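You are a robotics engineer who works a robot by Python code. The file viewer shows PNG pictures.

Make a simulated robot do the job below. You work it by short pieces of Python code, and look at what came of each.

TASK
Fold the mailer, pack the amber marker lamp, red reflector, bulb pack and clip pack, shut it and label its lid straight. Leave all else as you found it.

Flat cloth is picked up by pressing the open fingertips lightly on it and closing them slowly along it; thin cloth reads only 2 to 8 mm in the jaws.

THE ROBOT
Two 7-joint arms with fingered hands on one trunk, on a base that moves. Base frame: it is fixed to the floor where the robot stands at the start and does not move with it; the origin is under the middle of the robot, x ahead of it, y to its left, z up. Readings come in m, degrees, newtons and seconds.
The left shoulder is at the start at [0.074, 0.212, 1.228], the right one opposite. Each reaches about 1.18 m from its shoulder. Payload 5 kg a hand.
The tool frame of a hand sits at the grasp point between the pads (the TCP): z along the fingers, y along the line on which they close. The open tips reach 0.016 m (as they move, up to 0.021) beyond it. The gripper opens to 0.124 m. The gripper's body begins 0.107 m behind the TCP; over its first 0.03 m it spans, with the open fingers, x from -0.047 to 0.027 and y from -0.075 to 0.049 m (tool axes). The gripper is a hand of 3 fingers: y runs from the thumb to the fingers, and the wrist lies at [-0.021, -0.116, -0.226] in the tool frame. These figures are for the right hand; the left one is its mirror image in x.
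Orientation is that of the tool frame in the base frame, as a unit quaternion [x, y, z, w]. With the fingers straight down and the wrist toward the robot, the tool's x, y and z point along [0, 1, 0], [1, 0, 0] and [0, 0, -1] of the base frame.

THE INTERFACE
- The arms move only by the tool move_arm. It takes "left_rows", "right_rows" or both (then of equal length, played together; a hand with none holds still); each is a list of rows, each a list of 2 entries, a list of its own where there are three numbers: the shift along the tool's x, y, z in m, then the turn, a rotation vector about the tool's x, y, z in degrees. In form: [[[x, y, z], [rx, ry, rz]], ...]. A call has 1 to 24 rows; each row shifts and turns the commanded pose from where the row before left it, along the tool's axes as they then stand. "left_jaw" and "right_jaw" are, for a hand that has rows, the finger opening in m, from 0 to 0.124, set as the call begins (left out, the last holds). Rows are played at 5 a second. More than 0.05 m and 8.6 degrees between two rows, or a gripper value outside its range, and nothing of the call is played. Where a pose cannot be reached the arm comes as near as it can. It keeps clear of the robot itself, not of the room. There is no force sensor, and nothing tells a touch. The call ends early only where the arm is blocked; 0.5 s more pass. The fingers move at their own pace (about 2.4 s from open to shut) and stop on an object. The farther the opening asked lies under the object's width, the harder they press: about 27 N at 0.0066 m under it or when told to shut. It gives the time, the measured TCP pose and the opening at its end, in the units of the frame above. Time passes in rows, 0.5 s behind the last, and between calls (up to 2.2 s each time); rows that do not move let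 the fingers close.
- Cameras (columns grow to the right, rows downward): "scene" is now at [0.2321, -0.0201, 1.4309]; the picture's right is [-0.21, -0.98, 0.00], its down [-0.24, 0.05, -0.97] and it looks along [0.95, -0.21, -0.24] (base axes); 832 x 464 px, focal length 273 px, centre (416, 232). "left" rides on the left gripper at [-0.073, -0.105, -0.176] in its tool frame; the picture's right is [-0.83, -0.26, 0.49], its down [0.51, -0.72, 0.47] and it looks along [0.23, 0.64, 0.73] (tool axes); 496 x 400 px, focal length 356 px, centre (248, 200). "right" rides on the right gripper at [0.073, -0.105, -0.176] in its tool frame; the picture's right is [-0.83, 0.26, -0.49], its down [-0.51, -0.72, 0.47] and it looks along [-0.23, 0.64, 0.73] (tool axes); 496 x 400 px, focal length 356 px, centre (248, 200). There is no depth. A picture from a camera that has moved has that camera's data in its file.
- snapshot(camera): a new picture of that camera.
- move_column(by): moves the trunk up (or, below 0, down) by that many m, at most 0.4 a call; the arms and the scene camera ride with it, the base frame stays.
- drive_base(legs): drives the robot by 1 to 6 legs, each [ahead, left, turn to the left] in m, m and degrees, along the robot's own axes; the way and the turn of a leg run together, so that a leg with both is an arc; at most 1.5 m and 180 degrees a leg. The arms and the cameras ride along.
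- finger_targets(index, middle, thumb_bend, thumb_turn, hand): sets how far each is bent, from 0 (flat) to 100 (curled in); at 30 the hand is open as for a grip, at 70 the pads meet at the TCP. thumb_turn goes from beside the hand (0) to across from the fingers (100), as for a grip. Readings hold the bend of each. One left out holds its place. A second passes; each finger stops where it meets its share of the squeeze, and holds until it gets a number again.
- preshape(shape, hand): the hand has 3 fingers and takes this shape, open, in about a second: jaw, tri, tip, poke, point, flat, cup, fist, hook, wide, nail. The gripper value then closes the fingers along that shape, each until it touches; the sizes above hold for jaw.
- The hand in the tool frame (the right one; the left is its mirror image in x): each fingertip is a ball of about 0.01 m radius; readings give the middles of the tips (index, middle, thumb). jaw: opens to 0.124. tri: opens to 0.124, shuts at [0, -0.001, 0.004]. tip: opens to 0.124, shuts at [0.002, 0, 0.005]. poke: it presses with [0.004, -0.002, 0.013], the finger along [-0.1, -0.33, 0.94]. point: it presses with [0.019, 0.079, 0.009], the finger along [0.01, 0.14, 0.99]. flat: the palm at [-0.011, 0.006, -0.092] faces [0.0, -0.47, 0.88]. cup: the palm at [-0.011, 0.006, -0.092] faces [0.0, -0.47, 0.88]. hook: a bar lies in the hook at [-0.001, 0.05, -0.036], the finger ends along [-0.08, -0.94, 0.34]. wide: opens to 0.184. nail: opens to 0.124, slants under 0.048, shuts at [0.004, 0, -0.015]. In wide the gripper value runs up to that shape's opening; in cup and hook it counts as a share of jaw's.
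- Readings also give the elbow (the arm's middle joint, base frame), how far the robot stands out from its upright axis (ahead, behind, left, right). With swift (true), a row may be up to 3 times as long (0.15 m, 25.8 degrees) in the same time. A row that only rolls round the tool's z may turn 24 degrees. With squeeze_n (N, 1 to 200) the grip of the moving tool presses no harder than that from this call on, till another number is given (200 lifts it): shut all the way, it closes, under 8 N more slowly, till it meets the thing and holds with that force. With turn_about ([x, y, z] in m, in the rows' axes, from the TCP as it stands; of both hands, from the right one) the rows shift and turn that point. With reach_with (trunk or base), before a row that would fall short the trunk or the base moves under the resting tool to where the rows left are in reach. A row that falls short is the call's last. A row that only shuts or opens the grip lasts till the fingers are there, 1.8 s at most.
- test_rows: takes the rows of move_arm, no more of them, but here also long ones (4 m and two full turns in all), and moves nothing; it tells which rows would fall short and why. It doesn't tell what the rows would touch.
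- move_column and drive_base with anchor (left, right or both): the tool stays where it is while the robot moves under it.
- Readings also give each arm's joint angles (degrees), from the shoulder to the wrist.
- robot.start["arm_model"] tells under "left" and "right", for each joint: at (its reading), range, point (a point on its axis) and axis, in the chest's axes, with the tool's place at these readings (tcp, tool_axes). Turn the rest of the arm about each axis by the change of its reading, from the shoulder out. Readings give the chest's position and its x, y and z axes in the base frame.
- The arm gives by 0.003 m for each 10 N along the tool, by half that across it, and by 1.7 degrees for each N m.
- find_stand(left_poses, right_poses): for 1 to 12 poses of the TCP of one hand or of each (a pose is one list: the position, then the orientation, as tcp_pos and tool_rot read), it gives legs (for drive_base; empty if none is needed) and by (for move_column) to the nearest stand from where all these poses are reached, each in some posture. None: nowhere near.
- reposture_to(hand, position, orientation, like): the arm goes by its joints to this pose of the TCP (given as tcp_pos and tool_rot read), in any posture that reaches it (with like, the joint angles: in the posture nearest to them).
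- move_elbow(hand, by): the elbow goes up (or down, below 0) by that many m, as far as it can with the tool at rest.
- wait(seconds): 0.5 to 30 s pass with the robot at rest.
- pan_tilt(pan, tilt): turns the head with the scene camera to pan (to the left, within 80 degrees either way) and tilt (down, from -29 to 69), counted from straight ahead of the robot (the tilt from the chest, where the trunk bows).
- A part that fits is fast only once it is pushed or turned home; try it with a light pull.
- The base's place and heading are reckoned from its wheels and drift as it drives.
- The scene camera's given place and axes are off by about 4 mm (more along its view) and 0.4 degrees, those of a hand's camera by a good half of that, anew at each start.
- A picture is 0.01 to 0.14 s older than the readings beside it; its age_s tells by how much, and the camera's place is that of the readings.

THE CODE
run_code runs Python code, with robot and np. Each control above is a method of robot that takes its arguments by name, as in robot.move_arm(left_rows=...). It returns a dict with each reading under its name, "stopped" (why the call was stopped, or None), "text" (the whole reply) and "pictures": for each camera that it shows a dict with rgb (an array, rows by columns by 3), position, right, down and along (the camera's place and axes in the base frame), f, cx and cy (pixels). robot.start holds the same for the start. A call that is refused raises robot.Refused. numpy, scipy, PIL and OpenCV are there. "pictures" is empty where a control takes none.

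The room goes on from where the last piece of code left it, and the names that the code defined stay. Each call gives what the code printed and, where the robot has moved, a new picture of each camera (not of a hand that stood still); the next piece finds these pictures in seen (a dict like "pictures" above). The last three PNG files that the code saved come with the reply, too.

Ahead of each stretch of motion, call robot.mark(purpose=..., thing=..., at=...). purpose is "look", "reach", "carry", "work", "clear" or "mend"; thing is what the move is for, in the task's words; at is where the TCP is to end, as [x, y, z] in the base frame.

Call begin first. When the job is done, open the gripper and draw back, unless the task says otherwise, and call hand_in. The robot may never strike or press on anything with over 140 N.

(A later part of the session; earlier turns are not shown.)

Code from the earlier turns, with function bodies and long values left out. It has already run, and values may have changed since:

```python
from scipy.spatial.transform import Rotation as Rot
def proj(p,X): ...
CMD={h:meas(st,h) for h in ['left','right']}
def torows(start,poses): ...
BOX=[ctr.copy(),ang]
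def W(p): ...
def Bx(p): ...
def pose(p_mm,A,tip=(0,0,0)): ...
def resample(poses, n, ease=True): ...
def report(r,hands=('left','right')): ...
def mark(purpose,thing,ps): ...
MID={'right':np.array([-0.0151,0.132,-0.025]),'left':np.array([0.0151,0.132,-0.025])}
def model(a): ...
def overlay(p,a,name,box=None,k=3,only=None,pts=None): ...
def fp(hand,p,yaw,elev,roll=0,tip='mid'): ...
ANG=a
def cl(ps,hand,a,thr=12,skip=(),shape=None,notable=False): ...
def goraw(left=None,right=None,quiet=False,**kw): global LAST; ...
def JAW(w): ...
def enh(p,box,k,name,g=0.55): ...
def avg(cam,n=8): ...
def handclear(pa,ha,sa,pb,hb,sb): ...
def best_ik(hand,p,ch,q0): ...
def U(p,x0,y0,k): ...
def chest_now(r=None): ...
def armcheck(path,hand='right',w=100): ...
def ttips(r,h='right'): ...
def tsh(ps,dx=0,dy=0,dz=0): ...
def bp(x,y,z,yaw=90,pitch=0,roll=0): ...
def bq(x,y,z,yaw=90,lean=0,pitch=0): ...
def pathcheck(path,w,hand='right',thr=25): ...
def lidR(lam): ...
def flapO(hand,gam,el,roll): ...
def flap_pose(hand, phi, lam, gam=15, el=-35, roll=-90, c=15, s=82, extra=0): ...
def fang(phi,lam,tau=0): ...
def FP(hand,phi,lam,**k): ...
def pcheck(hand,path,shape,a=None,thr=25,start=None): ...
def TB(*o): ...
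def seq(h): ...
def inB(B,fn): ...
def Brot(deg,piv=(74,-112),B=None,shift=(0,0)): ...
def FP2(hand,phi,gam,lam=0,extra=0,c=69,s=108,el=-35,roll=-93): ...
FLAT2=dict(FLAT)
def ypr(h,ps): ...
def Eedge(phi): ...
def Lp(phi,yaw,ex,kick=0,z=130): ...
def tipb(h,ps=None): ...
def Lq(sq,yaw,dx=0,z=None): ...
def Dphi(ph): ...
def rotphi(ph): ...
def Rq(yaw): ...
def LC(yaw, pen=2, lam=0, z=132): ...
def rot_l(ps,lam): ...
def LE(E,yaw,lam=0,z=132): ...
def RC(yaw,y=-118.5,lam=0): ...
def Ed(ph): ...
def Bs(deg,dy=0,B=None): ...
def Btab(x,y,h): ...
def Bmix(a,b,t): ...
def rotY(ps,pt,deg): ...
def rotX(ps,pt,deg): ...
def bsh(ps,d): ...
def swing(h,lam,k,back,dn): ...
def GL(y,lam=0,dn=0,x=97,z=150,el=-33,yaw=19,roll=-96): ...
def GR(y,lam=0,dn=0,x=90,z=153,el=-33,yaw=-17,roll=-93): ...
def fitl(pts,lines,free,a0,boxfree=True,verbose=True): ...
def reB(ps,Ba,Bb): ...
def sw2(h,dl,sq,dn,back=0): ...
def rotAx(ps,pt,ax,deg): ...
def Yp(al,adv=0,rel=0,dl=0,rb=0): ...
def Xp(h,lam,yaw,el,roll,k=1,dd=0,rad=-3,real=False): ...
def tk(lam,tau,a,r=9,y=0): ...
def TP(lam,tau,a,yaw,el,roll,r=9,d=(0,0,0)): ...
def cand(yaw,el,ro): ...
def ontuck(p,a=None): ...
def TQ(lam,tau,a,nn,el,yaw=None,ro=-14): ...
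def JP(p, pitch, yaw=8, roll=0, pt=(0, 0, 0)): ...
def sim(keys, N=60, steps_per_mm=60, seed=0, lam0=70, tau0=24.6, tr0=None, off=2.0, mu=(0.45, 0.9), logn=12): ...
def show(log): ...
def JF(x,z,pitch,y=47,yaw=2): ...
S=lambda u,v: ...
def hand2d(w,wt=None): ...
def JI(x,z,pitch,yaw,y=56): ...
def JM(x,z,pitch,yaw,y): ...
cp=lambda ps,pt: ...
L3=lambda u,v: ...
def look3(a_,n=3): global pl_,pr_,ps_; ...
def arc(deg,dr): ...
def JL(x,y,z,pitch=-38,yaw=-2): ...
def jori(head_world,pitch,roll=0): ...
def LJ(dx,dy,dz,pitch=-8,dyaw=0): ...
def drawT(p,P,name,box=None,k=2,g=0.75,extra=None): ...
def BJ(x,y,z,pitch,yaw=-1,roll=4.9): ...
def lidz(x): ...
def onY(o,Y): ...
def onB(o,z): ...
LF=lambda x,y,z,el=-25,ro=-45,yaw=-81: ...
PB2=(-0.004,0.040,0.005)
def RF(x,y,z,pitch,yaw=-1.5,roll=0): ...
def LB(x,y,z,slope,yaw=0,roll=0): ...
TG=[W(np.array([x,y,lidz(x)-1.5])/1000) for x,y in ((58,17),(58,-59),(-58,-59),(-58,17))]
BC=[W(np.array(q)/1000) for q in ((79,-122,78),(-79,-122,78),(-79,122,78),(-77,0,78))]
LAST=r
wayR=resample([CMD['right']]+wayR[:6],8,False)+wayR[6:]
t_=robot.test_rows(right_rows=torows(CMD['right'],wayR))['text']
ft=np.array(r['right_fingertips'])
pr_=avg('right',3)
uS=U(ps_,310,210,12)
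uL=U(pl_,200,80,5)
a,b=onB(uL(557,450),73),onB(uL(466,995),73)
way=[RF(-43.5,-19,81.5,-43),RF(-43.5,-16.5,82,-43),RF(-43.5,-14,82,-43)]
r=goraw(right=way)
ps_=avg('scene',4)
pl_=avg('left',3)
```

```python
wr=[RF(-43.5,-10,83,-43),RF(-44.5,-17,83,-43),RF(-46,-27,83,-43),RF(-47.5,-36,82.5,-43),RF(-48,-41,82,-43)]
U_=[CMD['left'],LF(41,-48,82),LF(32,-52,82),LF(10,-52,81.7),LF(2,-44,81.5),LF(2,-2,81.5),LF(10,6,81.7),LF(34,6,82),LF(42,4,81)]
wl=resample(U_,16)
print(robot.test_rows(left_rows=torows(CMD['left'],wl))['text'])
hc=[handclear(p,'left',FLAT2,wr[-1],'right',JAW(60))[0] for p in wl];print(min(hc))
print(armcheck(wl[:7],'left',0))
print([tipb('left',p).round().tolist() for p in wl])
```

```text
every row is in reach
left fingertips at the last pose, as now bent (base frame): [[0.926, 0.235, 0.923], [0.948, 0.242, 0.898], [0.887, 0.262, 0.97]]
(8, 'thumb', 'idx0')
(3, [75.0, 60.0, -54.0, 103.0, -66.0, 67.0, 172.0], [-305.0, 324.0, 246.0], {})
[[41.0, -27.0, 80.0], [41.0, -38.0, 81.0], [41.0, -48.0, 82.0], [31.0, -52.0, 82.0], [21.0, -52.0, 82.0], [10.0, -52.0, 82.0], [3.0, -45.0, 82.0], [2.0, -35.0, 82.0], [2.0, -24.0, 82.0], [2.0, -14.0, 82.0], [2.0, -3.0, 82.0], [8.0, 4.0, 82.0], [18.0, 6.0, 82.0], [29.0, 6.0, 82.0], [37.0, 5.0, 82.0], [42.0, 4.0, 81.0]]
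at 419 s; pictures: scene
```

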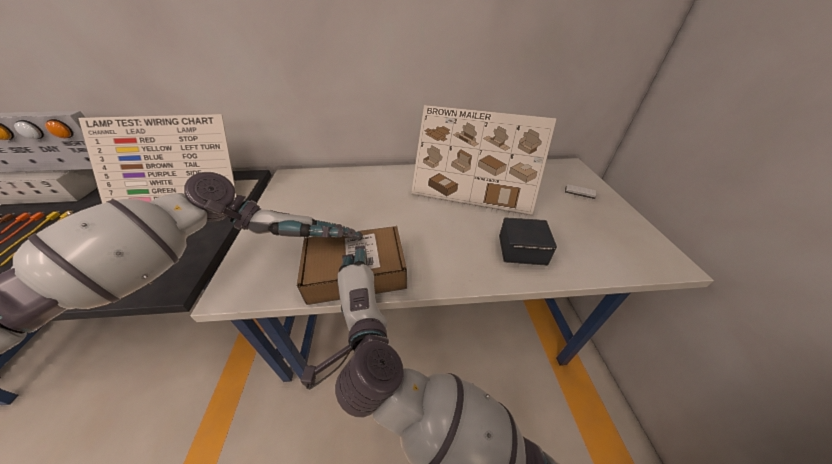

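```python
mark('work','label',wr[-1])
r=goraw(right=wr,quiet=True);report(r,['right'])
U_=[CMD['left'],LF(41,-48,82),LF(32,-52,82),LF(11,-52,81.7),LF(4,-44,81.5),LF(4,-2,81.5),LF(11,6,81.7),LF(34,6,82),LF(42,4,81)]
wl=resample(U_,16)
mark('work','label',wl[-1])
r=goraw(left=wl)
ps_=avg('scene',4);pl_=avg('left',3);pr_=avg('right',3)
drawT(pl_,TG+BC,'b.png',(150,40,496,400),3)
drawT(ps_,TG+BC,'a.png',(285,205,425,315),7)
drawT(pr_,TG+BC,'c.png',(0,60,496,400),2)
```

```text
t 420.6 stopped None
right tcp [-80.1 -34.   61.5] err [-1.3  2.2  5.4] [-0.7  0.1 -0.7] w 0.0604 jaw [52.0, 51.0, 51.0, 100.0]
   tips [[-51.2, -26.1, 87.7], [-49.8, -49.3, 88.3], [-104.7, -34.6, 28.3]] tool [[0.0081, 0.0388, 0.0036], [-0.015, 0.0403, 0.0047], [-0.0008, -0.0411, 0.0042]]
   q [43.3, 18.5, -57.5, 124.7, -44.4, -63.7, 58.0] elb [0.4775, -0.3065, 0.7914]
t 424.3 stopped None
left tcp [-46.1 108.5  82.8] err [-0.6  1.4  1.9] [-1.3  0.3  1.7] w 0.0 flat [0.0, 1.0, 32.0, 0.0]
   tips [[17.1, 6.9, 111.4], [36.2, 5.6, 86.0], [-14.5, 43.7, 157.6]] tool [[-0.0147, 0.1183, -0.0303], [0.0138, 0.1293, -0.0215], [-0.0513, 0.0694, -0.0578]]
   q [74.5, 60.8, -51.1, 95.8, -62.2, 71.3, 163.6] elb [0.4545, 0.6464, 1.0693]
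right tcp [-80.  -35.8  60.7] err [-1.2  0.4  4.6] [-0.7  0.  -0.6] w 0.0607 jaw [50.0, 51.0, 51.0, 100.0]
   tips [[-48.9, -27.5, 86.5], [-49.7, -51.1, 87.4], [-104.6, -36.4, 27.5]] tool [[0.0086, 0.04, 0.0055], [-0.015, 0.0403, 0.0047], [-0.0008, -0.0411, 0.0042]]
   q [43.2, 18.4, -57.4, 124.6, -44.4, -63.8, 58.0] elb [0.4775, -0.3065, 0.7914]
at 424 s; pictures: scene, right, left, b.png, a.png, c.png
```

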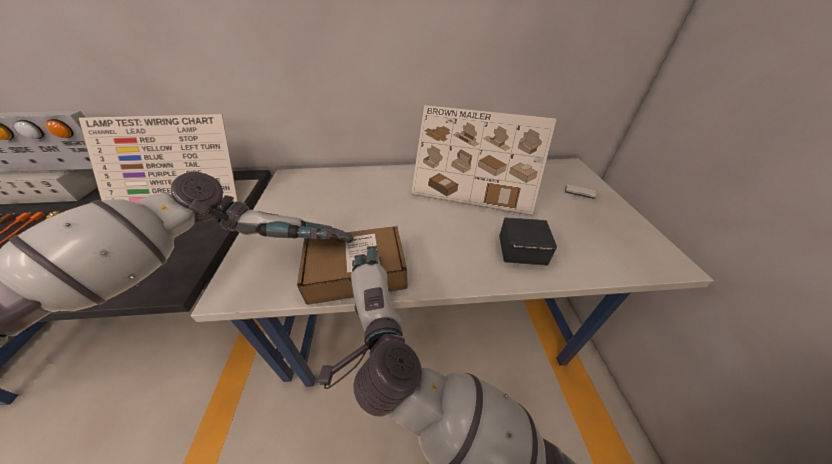

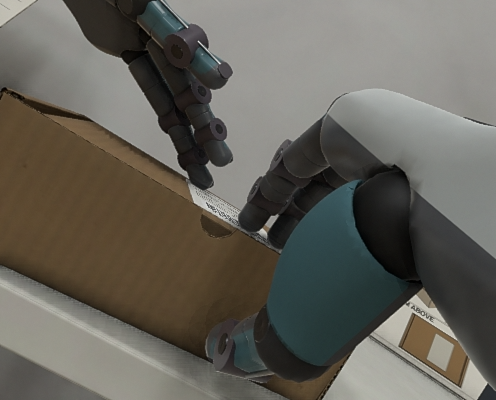

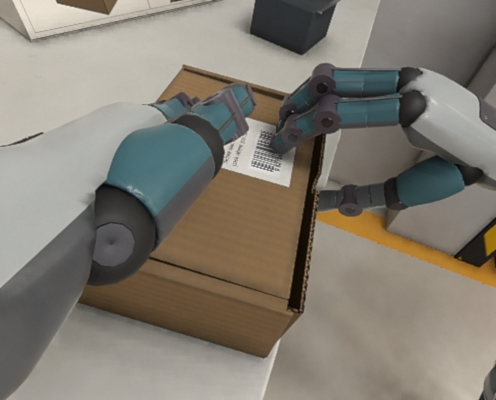

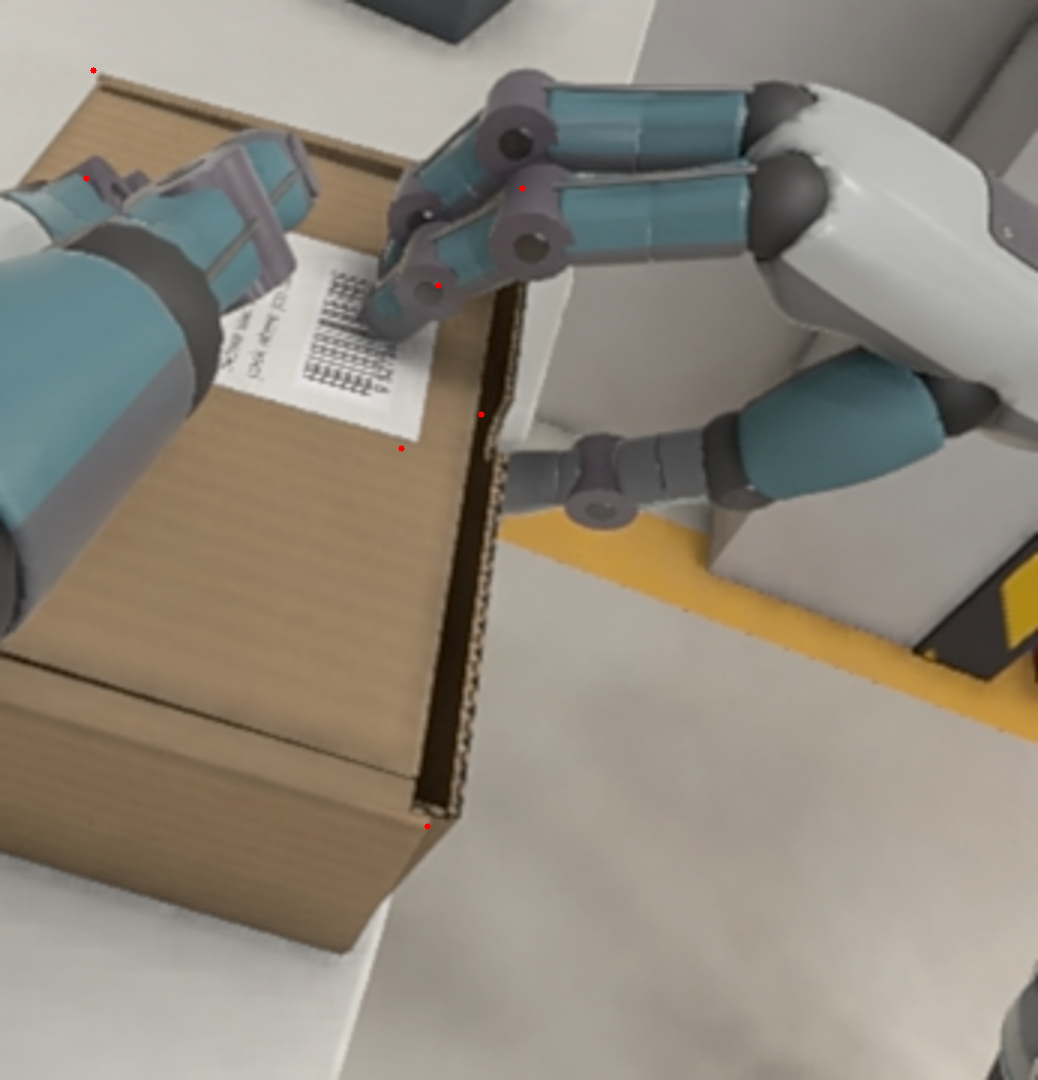

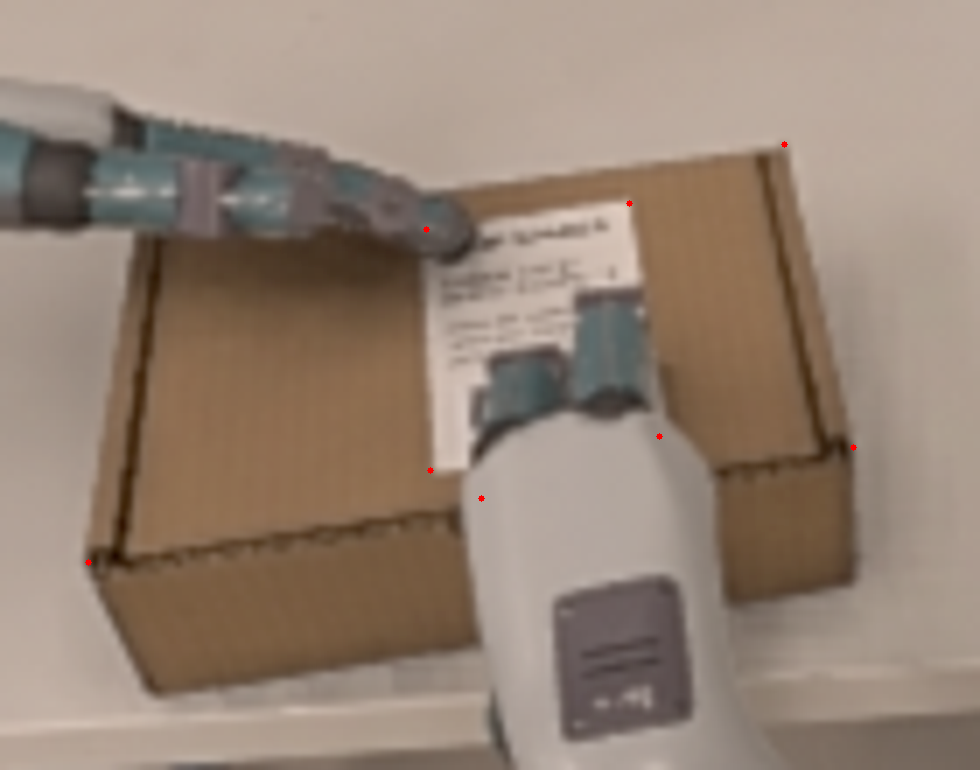

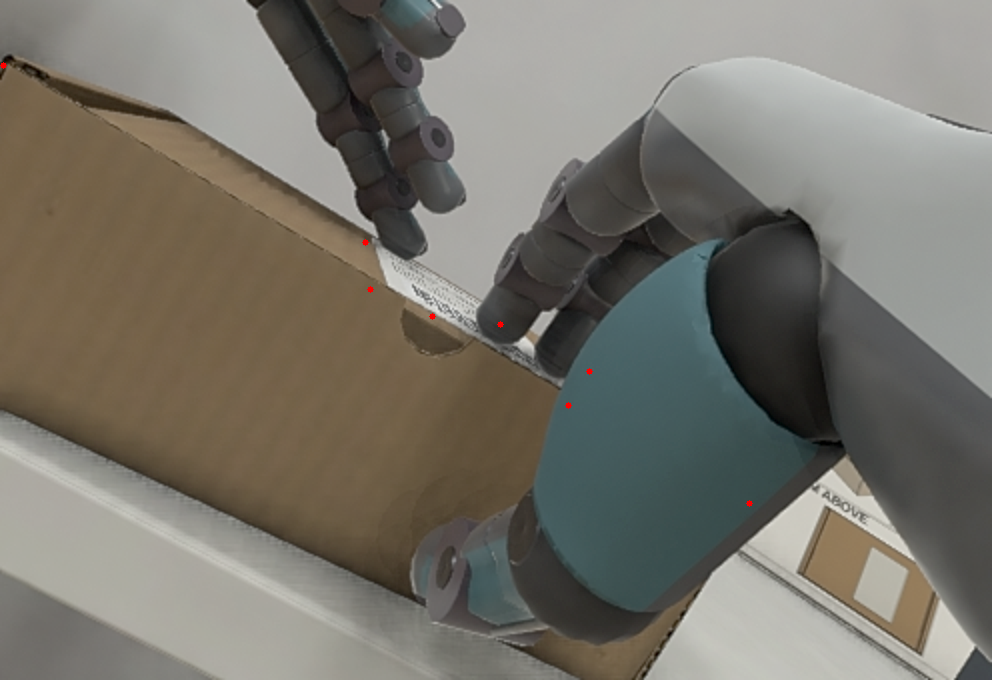

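```python
TH=(-0.0008,-0.0411,0.0042)
A_=CMD['right'][1]
RT=lambda x,y,z: pose([x,y,z],A_,TH)
print(cp(CMD['right'],TH))
way=[RT(-104,-35,33),RT(-104,-31,47),RT(-102.5,-26,60),RT(-99,-23,65),RT(-95,-23,66),RT(-91,-23,66),RT(-88,-23,66),RT(-86,-23,66)]
wl=[LF(42,4,80)]+[LF(42,4,79.5)]*7
print(robot.test_rows(right_rows=torows(CMD['right'],way))['text'],min(handclear(wl[-1],'left',FLAT2,p,'right',JAW(60))[0] for p in way))
mark('mend','mailer front wall',way[-1])
r=goraw(left=wl,right=way)
ps_=avg('scene',4);pl_=avg('left',3);pr_=avg('right',3)
drawT(pl_,TG+BC,'b.png',(150,40,496,400),3)
drawT(ps_,TG+BC,'a.png',(285,205,425,315),7)
drawT(pr_,TG+BC,'c.png',(0,60,496,400),2)
```

```text
[-103.8  -36.3   23.2]
every row is in reach
right fingertips at the last pose, as now bent (base frame): [[0.885, 0.202, 0.943], [0.891, 0.18, 0.943], [0.833, 0.18, 0.884]] (36, 'idx', 'idx2')
t 426.4 stopped None
left tcp [-43.7 107.4  82.9] err [1.8 0.3 3.5] [-1.7  0.4  1.4] w 0.0 flat [0.0, 0.0, 32.0, 0.0]
   tips [[20.3, 6.4, 111.8], [46.6, 4.7, 89.1], [-11.7, 42.9, 157.8]] tool [[-0.0147, 0.1183, -0.0303], [0.0166, 0.133, -0.0274], [-0.0513, 0.0694, -0.0578]]
   q [74.4, 60.9, -51.0, 95.9, -62.4, 70.7, 163.7] elb [0.4527, 0.6455, 1.0672]
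right tcp [-63.1 -22.   99.2] err [-2.   0.9  0.3] [ 0.   0.  -0.4] w 0.0617 jaw [51.0, 51.0, 50.0, 100.0]
   tips [[-31.6, -13.9, 124.6], [-33.1, -38.2, 124.1], [-90.1, -21.0, 66.0]] tool [[0.0086, 0.04, 0.0055], [-0.0157, 0.0388, 0.0052], [0.0006, -0.0427, 0.0029]]
   q [47.4, 15.3, -56.9, 125.3, -39.7, -68.0, 53.5] elb [0.508, -0.2757, 0.7912]
at 426 s; pictures: scene, right, b.png, a.png, c.png
```

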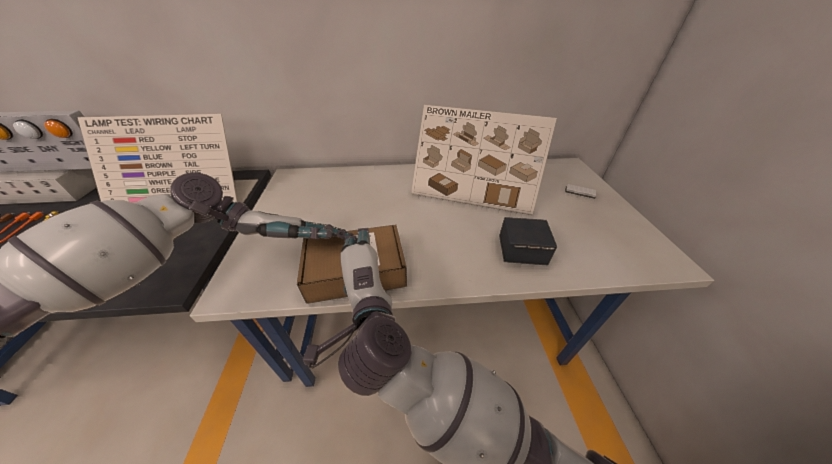

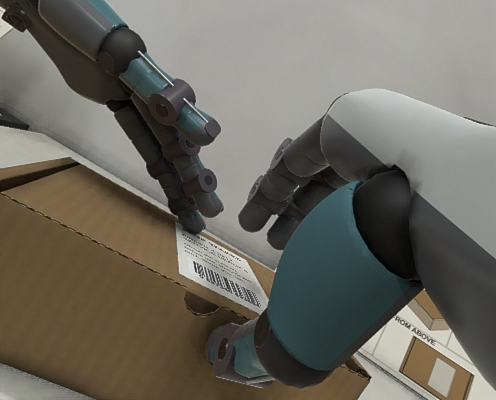

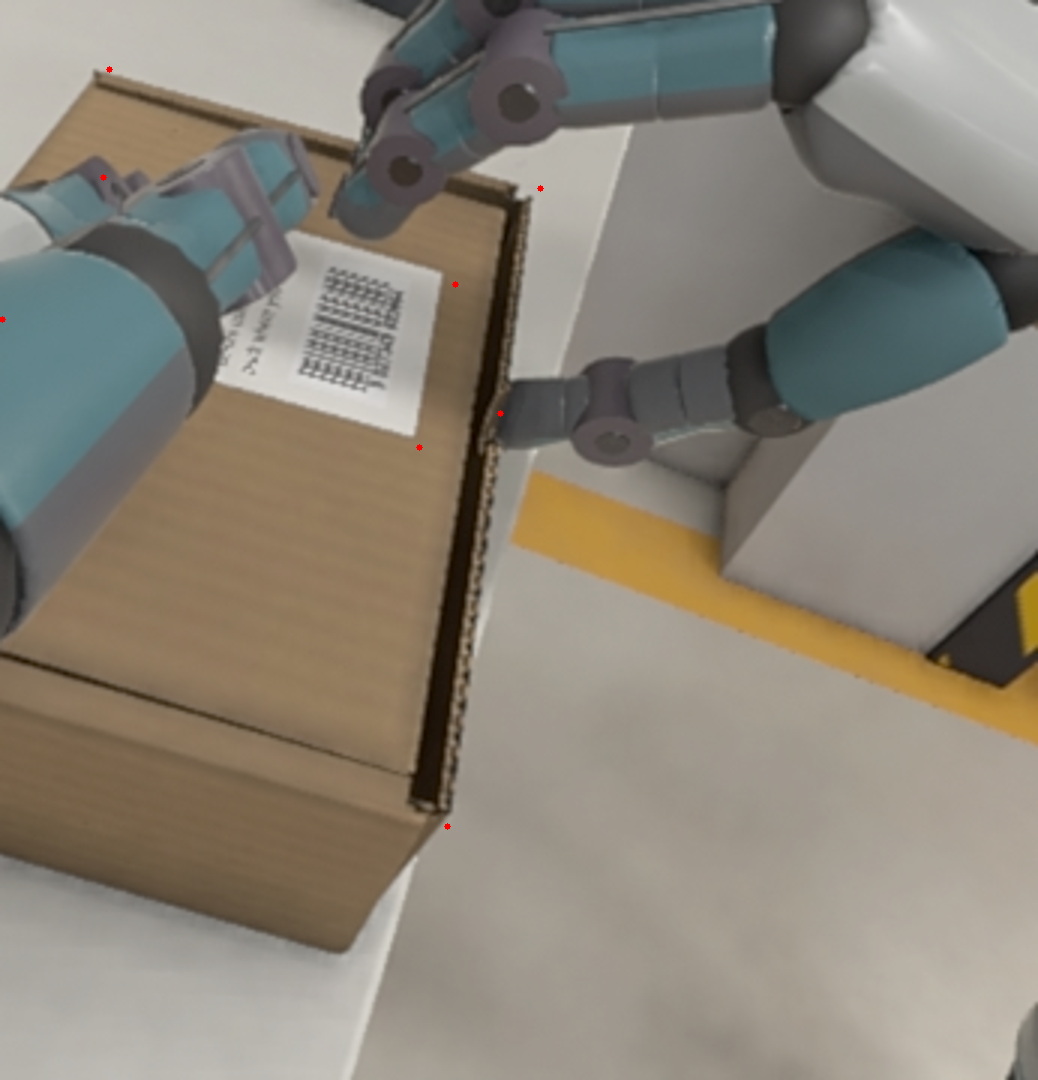

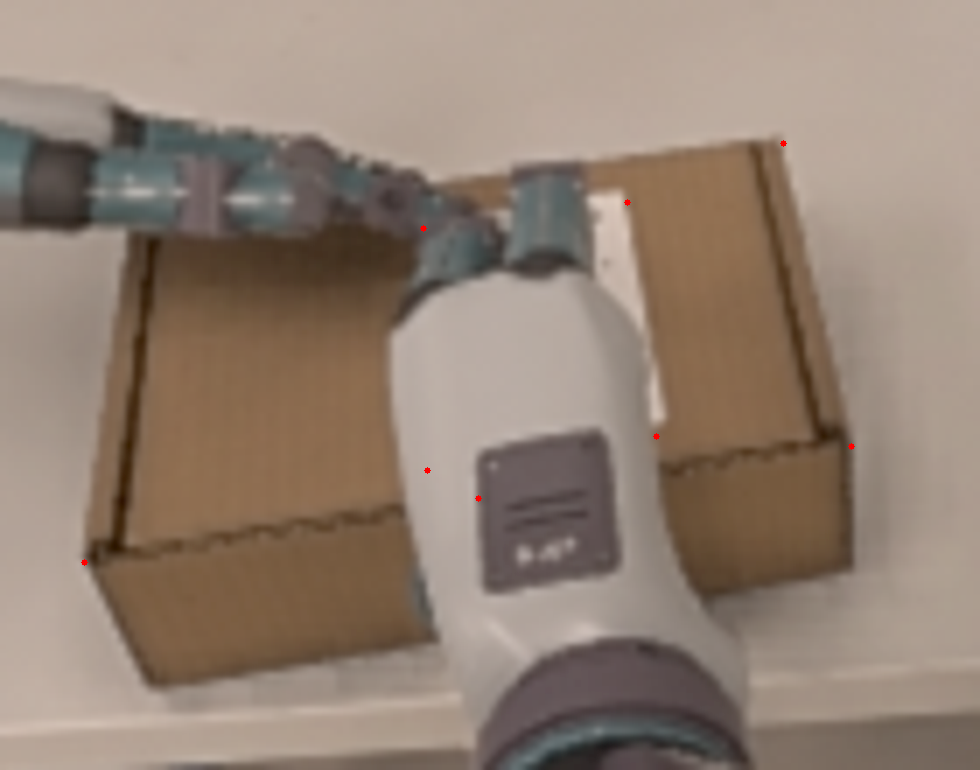

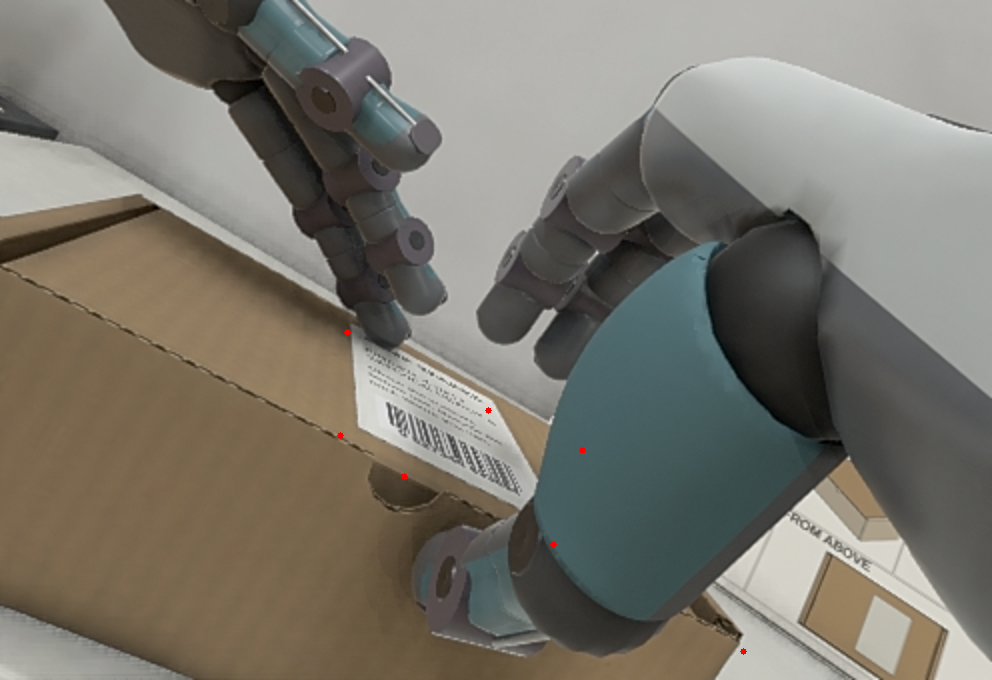

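```python
ps_=avg('scene',8);pl_=avg('left',6);pr_=avg('right',6)
report(LAST)
uv=proj(ps_,W(np.array([0,0,0.04])));print(uv)
x0=int(uv[0])-90;y0=int(uv[1])-60;print(x0,y0)
enh(ps_,(x0,y0,x0+180,y0+120),6,'s.png',0.7)
overlay(pl_,ANG,'l.png',k=2,only=['front','lid','oL','oR'])
overlay(pr_,ANG,'r.png',k=2,only=['front','lid','oL','oR'])
```

```text
t 426.4 stopped None
left tcp [-43.7 107.4  82.9] err [1.8 0.3 3.5] [-1.7  0.4  1.4] w 0.0 flat [0.0, 0.0, 32.0, 0.0]
   tips [[20.3, 6.4, 111.8], [46.6, 4.7, 89.1], [-11.7, 42.9, 157.8]] tool [[-0.0147, 0.1183, -0.0303], [0.0166, 0.133, -0.0274], [-0.0513, 0.0694, -0.0578]]
   q [74.4, 60.9, -51.0, 95.9, -62.4, 70.7, 163.7] elb [0.4527, 0.6455, 1.0672]
right tcp [-63.1 -22.   99.2] err [-2.   0.9  0.3] [ 0.   0.  -0.4] w 0.0617 jaw [51.0, 51.0, 50.0, 100.0]
   tips [[-31.6, -13.9, 124.6], [-33.1, -38.2, 124.1], [-90.1, -21.0, 66.0]] tool [[0.0086, 0.04, 0.0055], [-0.0157, 0.0388, 0.0052], [0.0006, -0.0427, 0.0029]]
   q [47.4, 15.3, -56.9, 125.3, -39.7, -68.0, 53.5] elb [0.508, -0.2757, 0.7912]
[354.77390968 262.30804047]
264 202
at 426 s; pictures: s.png, l.png, r.png
```

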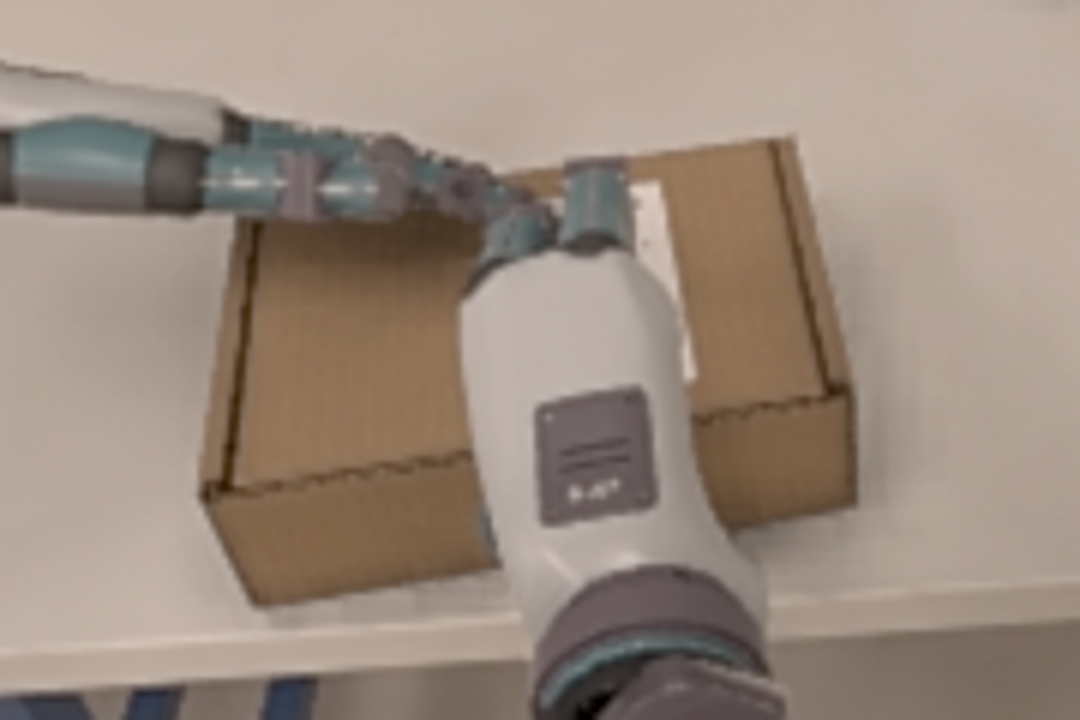

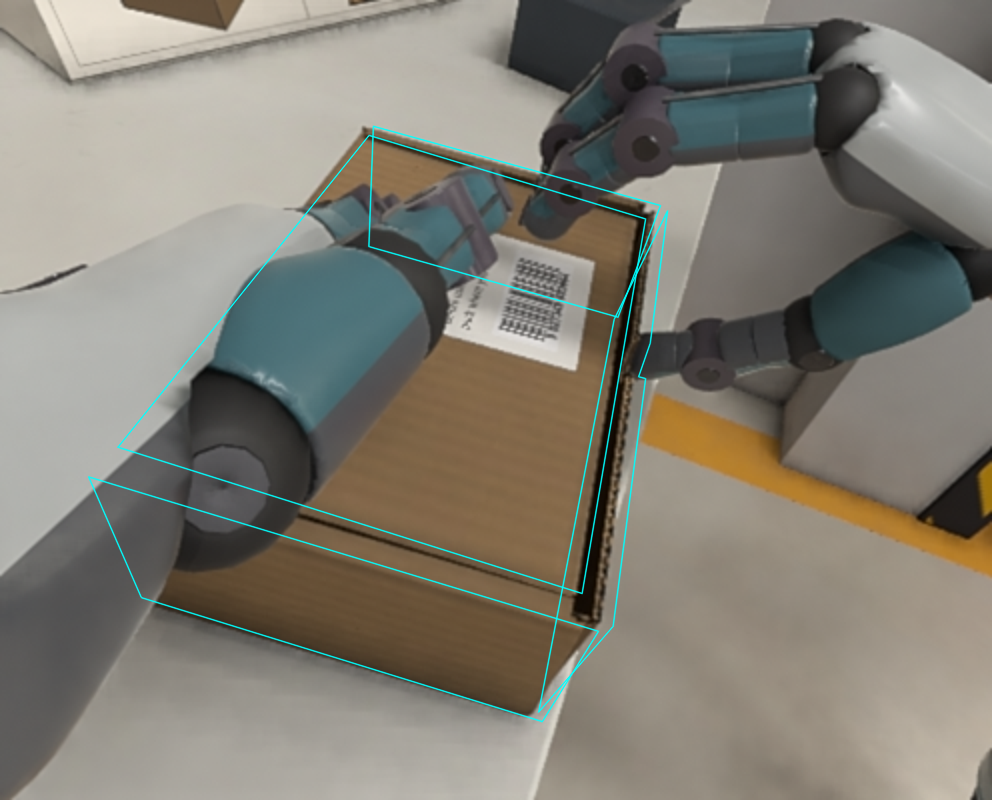

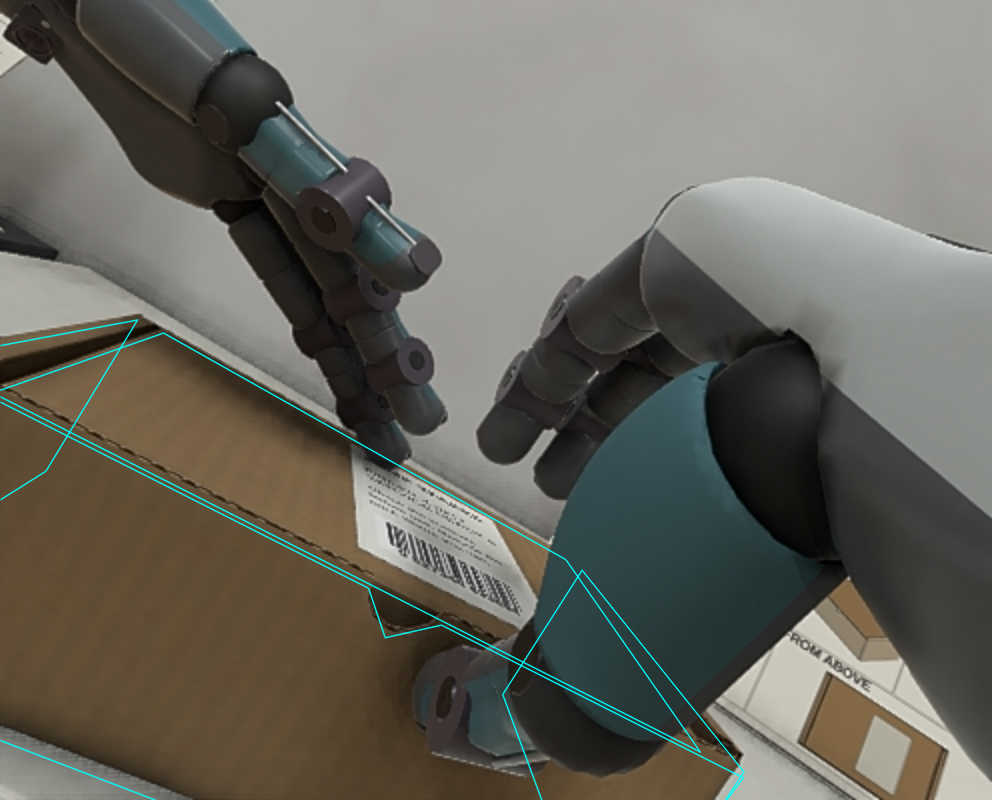

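```python
enh(pl_,(240,260,330,380),9,'a.png',0.6)
enh(pl_,(270,80,360,200),9,'b.png',0.6)
enh(pl_,(150,45,230,105),9,'c.png',0.6)
M=model(ANG)
for k in ['front','oL','oR','lid','eFL','eFR','tuck']: print(k,M[k].round(1).tolist())
```

```text
front [[-77.0, 119.0, 0.0], [-83.1, 119.0, 77.8], [-83.1, 11.0, 77.8], [-82.3, 0.0, 67.8], [-83.1, -11.0, 77.8], [-83.1, -119.0, 77.8], [-77.0, -119.0, 0.0]]
oL [[-79.0, 122.0, 0.0], [-79.0, 122.0, 78.0], [79.0, 122.0, 78.0], [79.0, 122.0, 0.0]]
oR [[-79.0, -122.0, 0.0], [-79.0, -122.0, 78.0], [79.0, -122.0, 78.0], [79.0, -122.0, 0.0]]
lid [[77.0, 110.0, 79.0], [-73.0, 110.0, 75.2], [-73.0, -110.0, 75.2], [77.0, -110.0, 79.0]]
eFL [[-77.2, 119.0, 3.0], [-9.4, 119.0, 8.3], [-5.8, 119.0, 12.6], [-9.9, 119.0, 65.4], [-35.8, 119.0, 76.5], [-82.9, 119.0, 75.8]]
eFR [[-77.2, -119.0, 3.0], [-9.4, -119.0, 8.3], [-5.8, -119.0, 12.6], [-9.9, -119.0, 65.4], [-35.8, -119.0, 76.5], [-82.9, -119.0, 75.8]]
tuck [[-73.0, 105.0, 75.2], [-72.5, 104.0, 21.2], [-72.4, 98.0, 7.2], [-72.4, 88.0, 3.2], [-72.4, -88.0, 3.2], [-72.4, -98.0, 7.2], [-72.5, -104.0, 21.2], [-73.0, -105.0, 75.2]]
at 426 s; pictures: a.png, b.png, c.png
```

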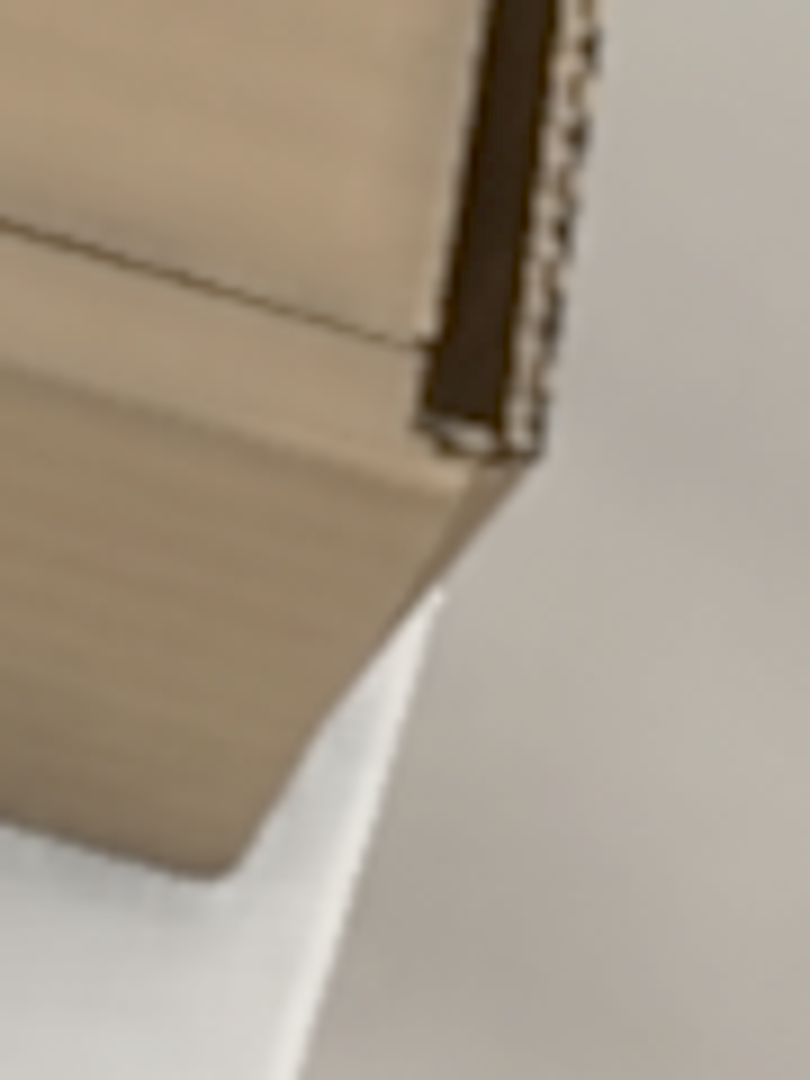

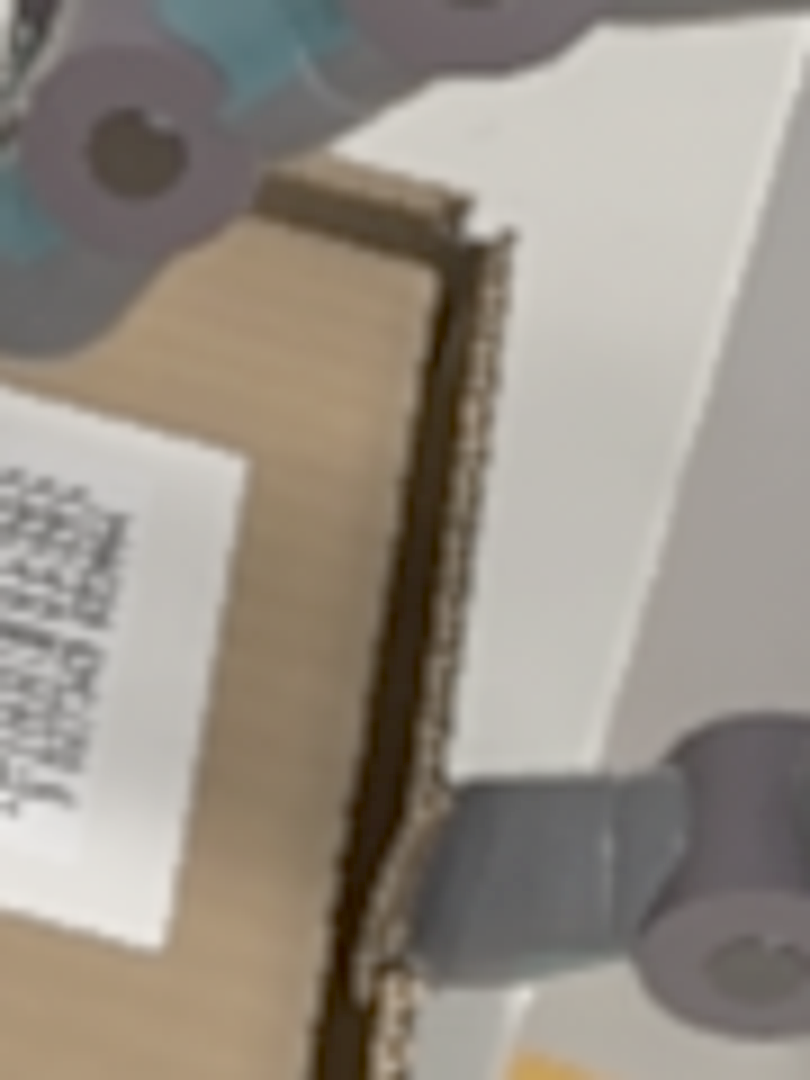

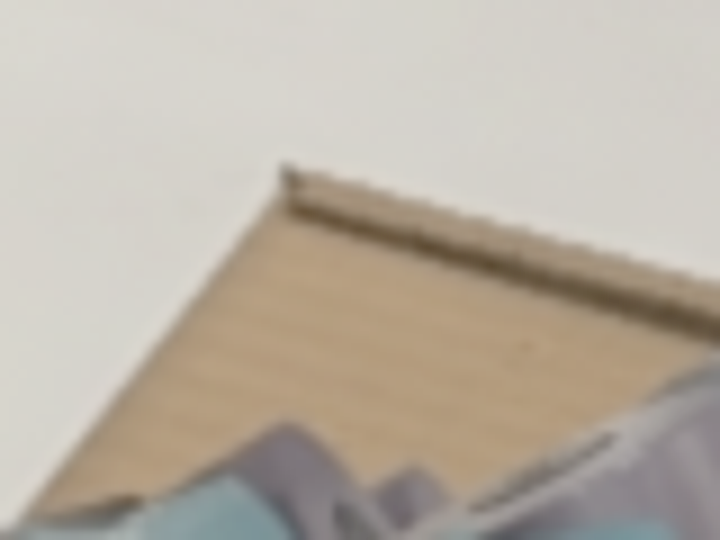

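```python
ua=U(pl_,240,260,9);ub=U(pl_,270,80,9);uc=U(pl_,150,45,9);us=U(ps_,264,202,6)
pts=[(*ua(228,885),'oL',0),(*ua(470,495),'oL',1),(*ua(528,455),'front',1),(*ub(472,200),'oR',1),(*ub(505,236),'front',5),(*uc(284,166),'oR',2),
     (*us(255,607),'oL',0),(*us(857,502),'oR',0),(*us(793,137),'oR',2)]
a,b=fitl(pts,[],['front'],ANG)
print(b,a['front'])
for nm,o,z in [('oL top front',ua(470,495),78),('front top L outer',ua(542,455),78),('front top L inner',ua(505,440),78),('spacer end L',ua(420,410),78),('lid corner L',ua(425,345),77),('oR top front',ub(472,200),78),('front top R outer',ub(515,236),78),('lid corner R',ub(437,268),77)]:
    print(nm,onB(o,z))
```

```text
{'front': 85.7, 'dx': 5.6, 'dy': 1.1, 'rot': 0.5} res [-0.1  0.3 -0.3 -0.5 -0.1  0.2  0.5 -0.4  0.3 -0.9 -0.6 -0.5  0.1  0.6 -0.2  1.2 -0.3 -0.9]
[array([0.9147474 , 0.22739526, 0.81848828]), np.float64(16.826213149691)] 85.66389380886544
oL top front [-75.1 123. ]
front top L outer [-79.3 118.8]
front top L inner [-76.8 118.5]
spacer end L [-71.  118.2]
lid corner L [-70.7 113. ]
oR top front [ -71.2 -118.4]
front top R outer [ -76.7 -113.2]
lid corner R [ -68.7 -103.6]
at 426 s; pictures: none, as the robot has not moved
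```

```python
BOX[0]=b[0];BOX[1]=b[1];ANG['front']=a['front']
report(LAST)
print([ (h,(Bx(CMD[h][0])*1000).round(1)) for h in CMD])
for (yaw,el,ro) in [(-80.5,-19,-68),(-81,-25,-45),(-85,-25,-60),(-90,-25,-60),(-85,-20,-80),(-90,-20,-75),(-95,-25,-60),(-90,-30,-55)]:
    for z in (62,66):
        p=fp('left',[88.5,-18,z],yaw,el,ro)
        q,e,pts=best_ik('left',p,chest_now(),np.array(LAST['left_joint angles']))
        print((yaw,el,ro,z),cl(p,'left',ANG,4,shape=FLAT2),q.round(),np.round(e,4))
```

```text
t 426.4 stopped None
left tcp [-48.3 106.8  82.9] err [1.8 0.2 3.5] [-1.7  0.4  1.4] w 0.0 flat [0.0, 0.0, 32.0, 0.0]
   tips [[14.8, 5.2, 111.8], [41.0, 3.3, 89.1], [-16.9, 42.0, 157.8]] tool [[-0.0147, 0.1183, -0.0303], [0.0166, 0.133, -0.0274], [-0.0513, 0.0694, -0.0578]]
   q [74.4, 60.9, -51.0, 95.9, -62.4, 70.7, 163.7] elb [0.4527, 0.6455, 1.0672]
right tcp [-68.9 -22.4  99.2] err [-2.   0.9  0.3] [ 0.   0.  -0.4] w 0.0617 jaw [51.0, 51.0, 50.0, 100.0]
   tips [[-37.3, -14.6, 124.6], [-39.1, -38.9, 124.1], [-95.9, -21.2, 66.0]] tool [[0.0086, 0.04, 0.0055], [-0.0157, 0.0388, 0.0052], [0.0006, -0.0427, 0.0029]]
   q [47.4, 15.3, -56.9, 125.3, -39.7, -68.0, 53.5] elb [0.508, -0.2757, 0.7912]
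[('left', array([-50.1, 106.5,  79.4])), ('right', array([-66.9, -23.3,  98.9]))]
(-80.5, -19, -68, 62) [(1, 'mid', 'back'), (1, 'mid', 'lid')] [ 77.  54. -56.  82. -49.  73. 172.] 0.0
(-80.5, -19, -68, 66) [(1, 'mid', 'back'), (1, 'mid', 'lid')] [ 78.  54. -57.  82. -48.  73. 172.] 0.0
(-81, -25, -45, 62) [(-2, 'idx', 'lid'), (1, 'mid', 'back'), (1, 'mid', 'lid')] [ 79.  54. -53.  86. -65.  74. 164.] 0.0
(-81, -25, -45, 66) [(1, 'mid', 'back'), (1, 'mid', 'lid'), (2, 'idx', 'lid')] [ 79.  54. -53.  86. -65.  74. 164.] 0.0
(-85, -25, -60, 62) [(1, 'mid', 'back'), (2, 'idx', 'lid'), (4, 'idx', 'back'), (4, 'mid', 'lid')] [ 80.  51. -54.  80. -59.  81. 170.] 0.0
(-85, -25, -60, 66) [(1, 'mid', 'back'), (3, 'mid', 'lid')] [ 80.  51. -54.  80. -59.  81. 171.] 0.0
(-90, -25, -60, 62) [(1, 'mid', 'back'), (2, 'idx', 'lid'), (4, 'idx', 'back')] [ 82.  49. -55.  75. -59.  87. 166.] 0.0
(-90, -25, -60, 66) [(1, 'mid', 'back')] [ 82.  49. -55.  75. -59.  87. 167.] 0.0
(-85, -20, -80, 62) [(1, 'mid', 'back')] [ 91.  54. -77.  76. -33.  75. 172.] 0.0
(-85, -20, -80, 66) [(1, 'mid', 'back'), (4, 'mid', 'lid')] [ 92.  55. -78.  76. -32.  75. 172.] 0.0
(-90, -20, -75, 62) [(1, 'mid', 'back')] [ 82.  49. -58.  71. -47.  86. 172.] 0.0
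(-90, -20, -75, 66) [(1, 'mid', 'back')] [ 83.  49. -59.  71. -46.  86. 172.] 0.0
(-95, -25, -60, 62) [(1, 'mid', 'back'), (2, 'idx', 'lid'), (4, 'idx', 'back')] [ 84.  46. -56.  70. -59.  92. 162.] 0.0
(-95, -25, -60, 66) [(1, 'mid', 'back')] [ 85.  46. -56.  70. -59.  92. 162.] 0.0
(-90, -30, -55, 62) [(1, 'idx', 'lid'), (1, 'mid', 'back'), (4, 'idx', 'back')] [ 85.  49. -56.  77. -64.  87. 167.] 0.0
(-90, -30, -55, 66) [(1, 'mid', 'back'), (4, 'mid', 'lid')] [ 85.  49. -56.  78. -64.  87. 167.] 0.0
at 426 s; pictures: none, as the robot has not moved
```

```python
LB=lambda x,y,z: fp('left',[x,y,z],-83,-22,-58)
path=[fp('left',[40,2,97],-81,-25,-46),fp('left',[66,-6,102],-82,-24,-51),fp('left',[92,-14,99],-83,-22,-56),LB(100,-18,84),LB(98,-20,67),LB(91,-20,65)]
for p in path: print(cl(p,'left',ANG,5,shape=FLAT2),handclear(p,'left',FLAT2,CMD['right'],'right',JAW(0.06)))
rows=resample([CMD['left']]+path,8,True)
for p in rows: print((Bx(cp(p,MID['left'])) if False else np.round(Bx(p[0]+p[1]@np.array(MID['left']))*1000,1)) , cl(p,'left',ANG,3,shape=FLAT2))
t=robot.test_rows(left_rows=torows(CMD['left'],rows+[LB(80,-20,65)]));print(t['text'])
print(MID,TH, (Bx(CMD['right'][0]+CMD['right'][1]@np.array(TH))*1000) )
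```

```text
[] [(51, 'thumb', 'idx0'), (51, 'thumb', 'idx1'), (57, 'idx', 'idx2')]
[] [(74, 'thumb', 'idx0'), (74, 'thumb', 'idx1'), (83, 'thumb', 'idx2')]
[] [(100, 'thumb', 'idx0'), (100, 'thumb', 'idx1'), (105, 'thumb', 'mid0')]
[] [(106, 'thumb', 'idx0'), (106, 'thumb', 'idx1'), (108, 'thumb', 'idx2')]
[] [(102, 'thumb', 'idx1'), (102, 'thumb', 'idx2'), (104, 'thumb', 'idx0')]
[(4, 'mid', 'back'), (5, 'idx', 'lid'), (5, 'mid', 'lid')] [(95, 'thumb', 'idx1'), (95, 'thumb', 'idx2'), (97, 'thumb', 'idx0')]
[38.3  2.3 88.9] [(1, 'mid', 'lid')]
[47.6 -0.3 98.5] []
[ 63.3  -5.2 101.5] []
[ 78.2  -9.7 100.6] []
[ 92.5 -14.3  98. ] []
[ 99.7 -18.3  81.4] []
[ 98.  -20.   67.3] []
[ 91. -20.  65.] []
every row is in reach
left fingertips at the last pose, as now bent (base frame): [[0.979, 0.228, 0.911], [0.999, 0.234, 0.882], [0.946, 0.259, 0.96]]
{'right': array([-0.0151,  0.132 , -0.025 ]), 'left': array([ 0.0151,  0.132 , -0.025 ])} (-0.0008, -0.0411, 0.0042) [-91.83502082 -23.21865872  66.        ]
at 426 s; pictures: scene
```

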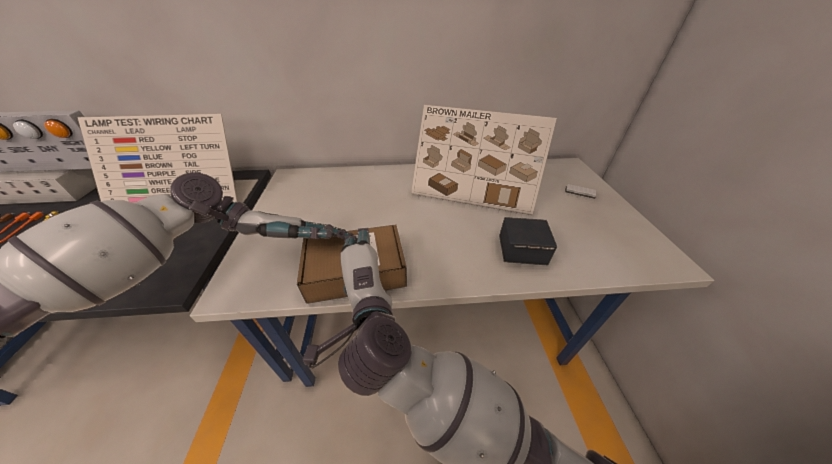

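```python
R0=CMD['right']
Ls=rows[:-1]+[LB(92,-20,65),LB(88,-20,65),LB(85.5,-20,65),LB(83,-20,65),LB(82,-20,65)]
Rs=[R0]*8+[bsh(R0,np.array([d,0,0])) for d in (1,3,5,6.5)]
print(len(Ls),len(Rs),[np.round(Bx(p[0]+p[1]@np.array(TH))*1000,1).tolist() for p in Rs[-5:]])
```

```text
12 12 [[-91.8, -23.2, 66.0], [-90.8, -23.2, 66.0], [-88.8, -23.2, 66.0], [-86.8, -23.2, 66.0], [-85.3, -23.2, 66.0]]
at 426 s; pictures: none, as the robot has not moved
```

```python
mark('mend','mailer front wall',Rs[-1])
r=goraw(left=Ls,right=Rs)
pl_=avg('left',6);pr_=avg('right',4)
overlay(pl_,ANG,'l.png',k=2,only=[])
overlay(pr_,ANG,'r.png',k=2,only=[])
```

```text
t 429.3 stopped None
left tcp [-7.  78.6 72.6] err [ 3.1  0.1 -2.1] [-0.4  0.2 -0.4] w 0.0 flat [0.0, 0.0, 32.0, 0.0]
   tips [[68.3, -16.9, 90.8], [89.3, -19.5, 62.8], [44.7, 20.3, 141.3]] tool [[-0.0147, 0.1183, -0.0303], [0.0164, 0.1341, -0.027], [-0.0513, 0.0694, -0.0578]]
   q [76.9, 53.0, -52.4, 83.4, -57.9, 76.0, 168.8] elb [0.5026, 0.6113, 1.0415]
right tcp [-62.4 -23.   99.5] err [-2.   0.3  0.6] [ 0.2  0.1 -0.5] w 0.061 jaw [51.0, 51.0, 50.0, 100.0]
   tips [[-30.7, -15.2, 124.8], [-32.5, -39.5, 124.3], [-88.8, -22.6, 66.7]] tool [[0.0086, 0.04, 0.0055], [-0.0157, 0.0388, 0.0052], [-0.0002, -0.042, 0.0032]]
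   q [47.8, 15.0, -56.6, 124.6, -39.3, -67.7, 53.5] elb [0.5112, -0.2766, 0.7924]
at 429 s; pictures: scene, right, left, l.png, r.png
```

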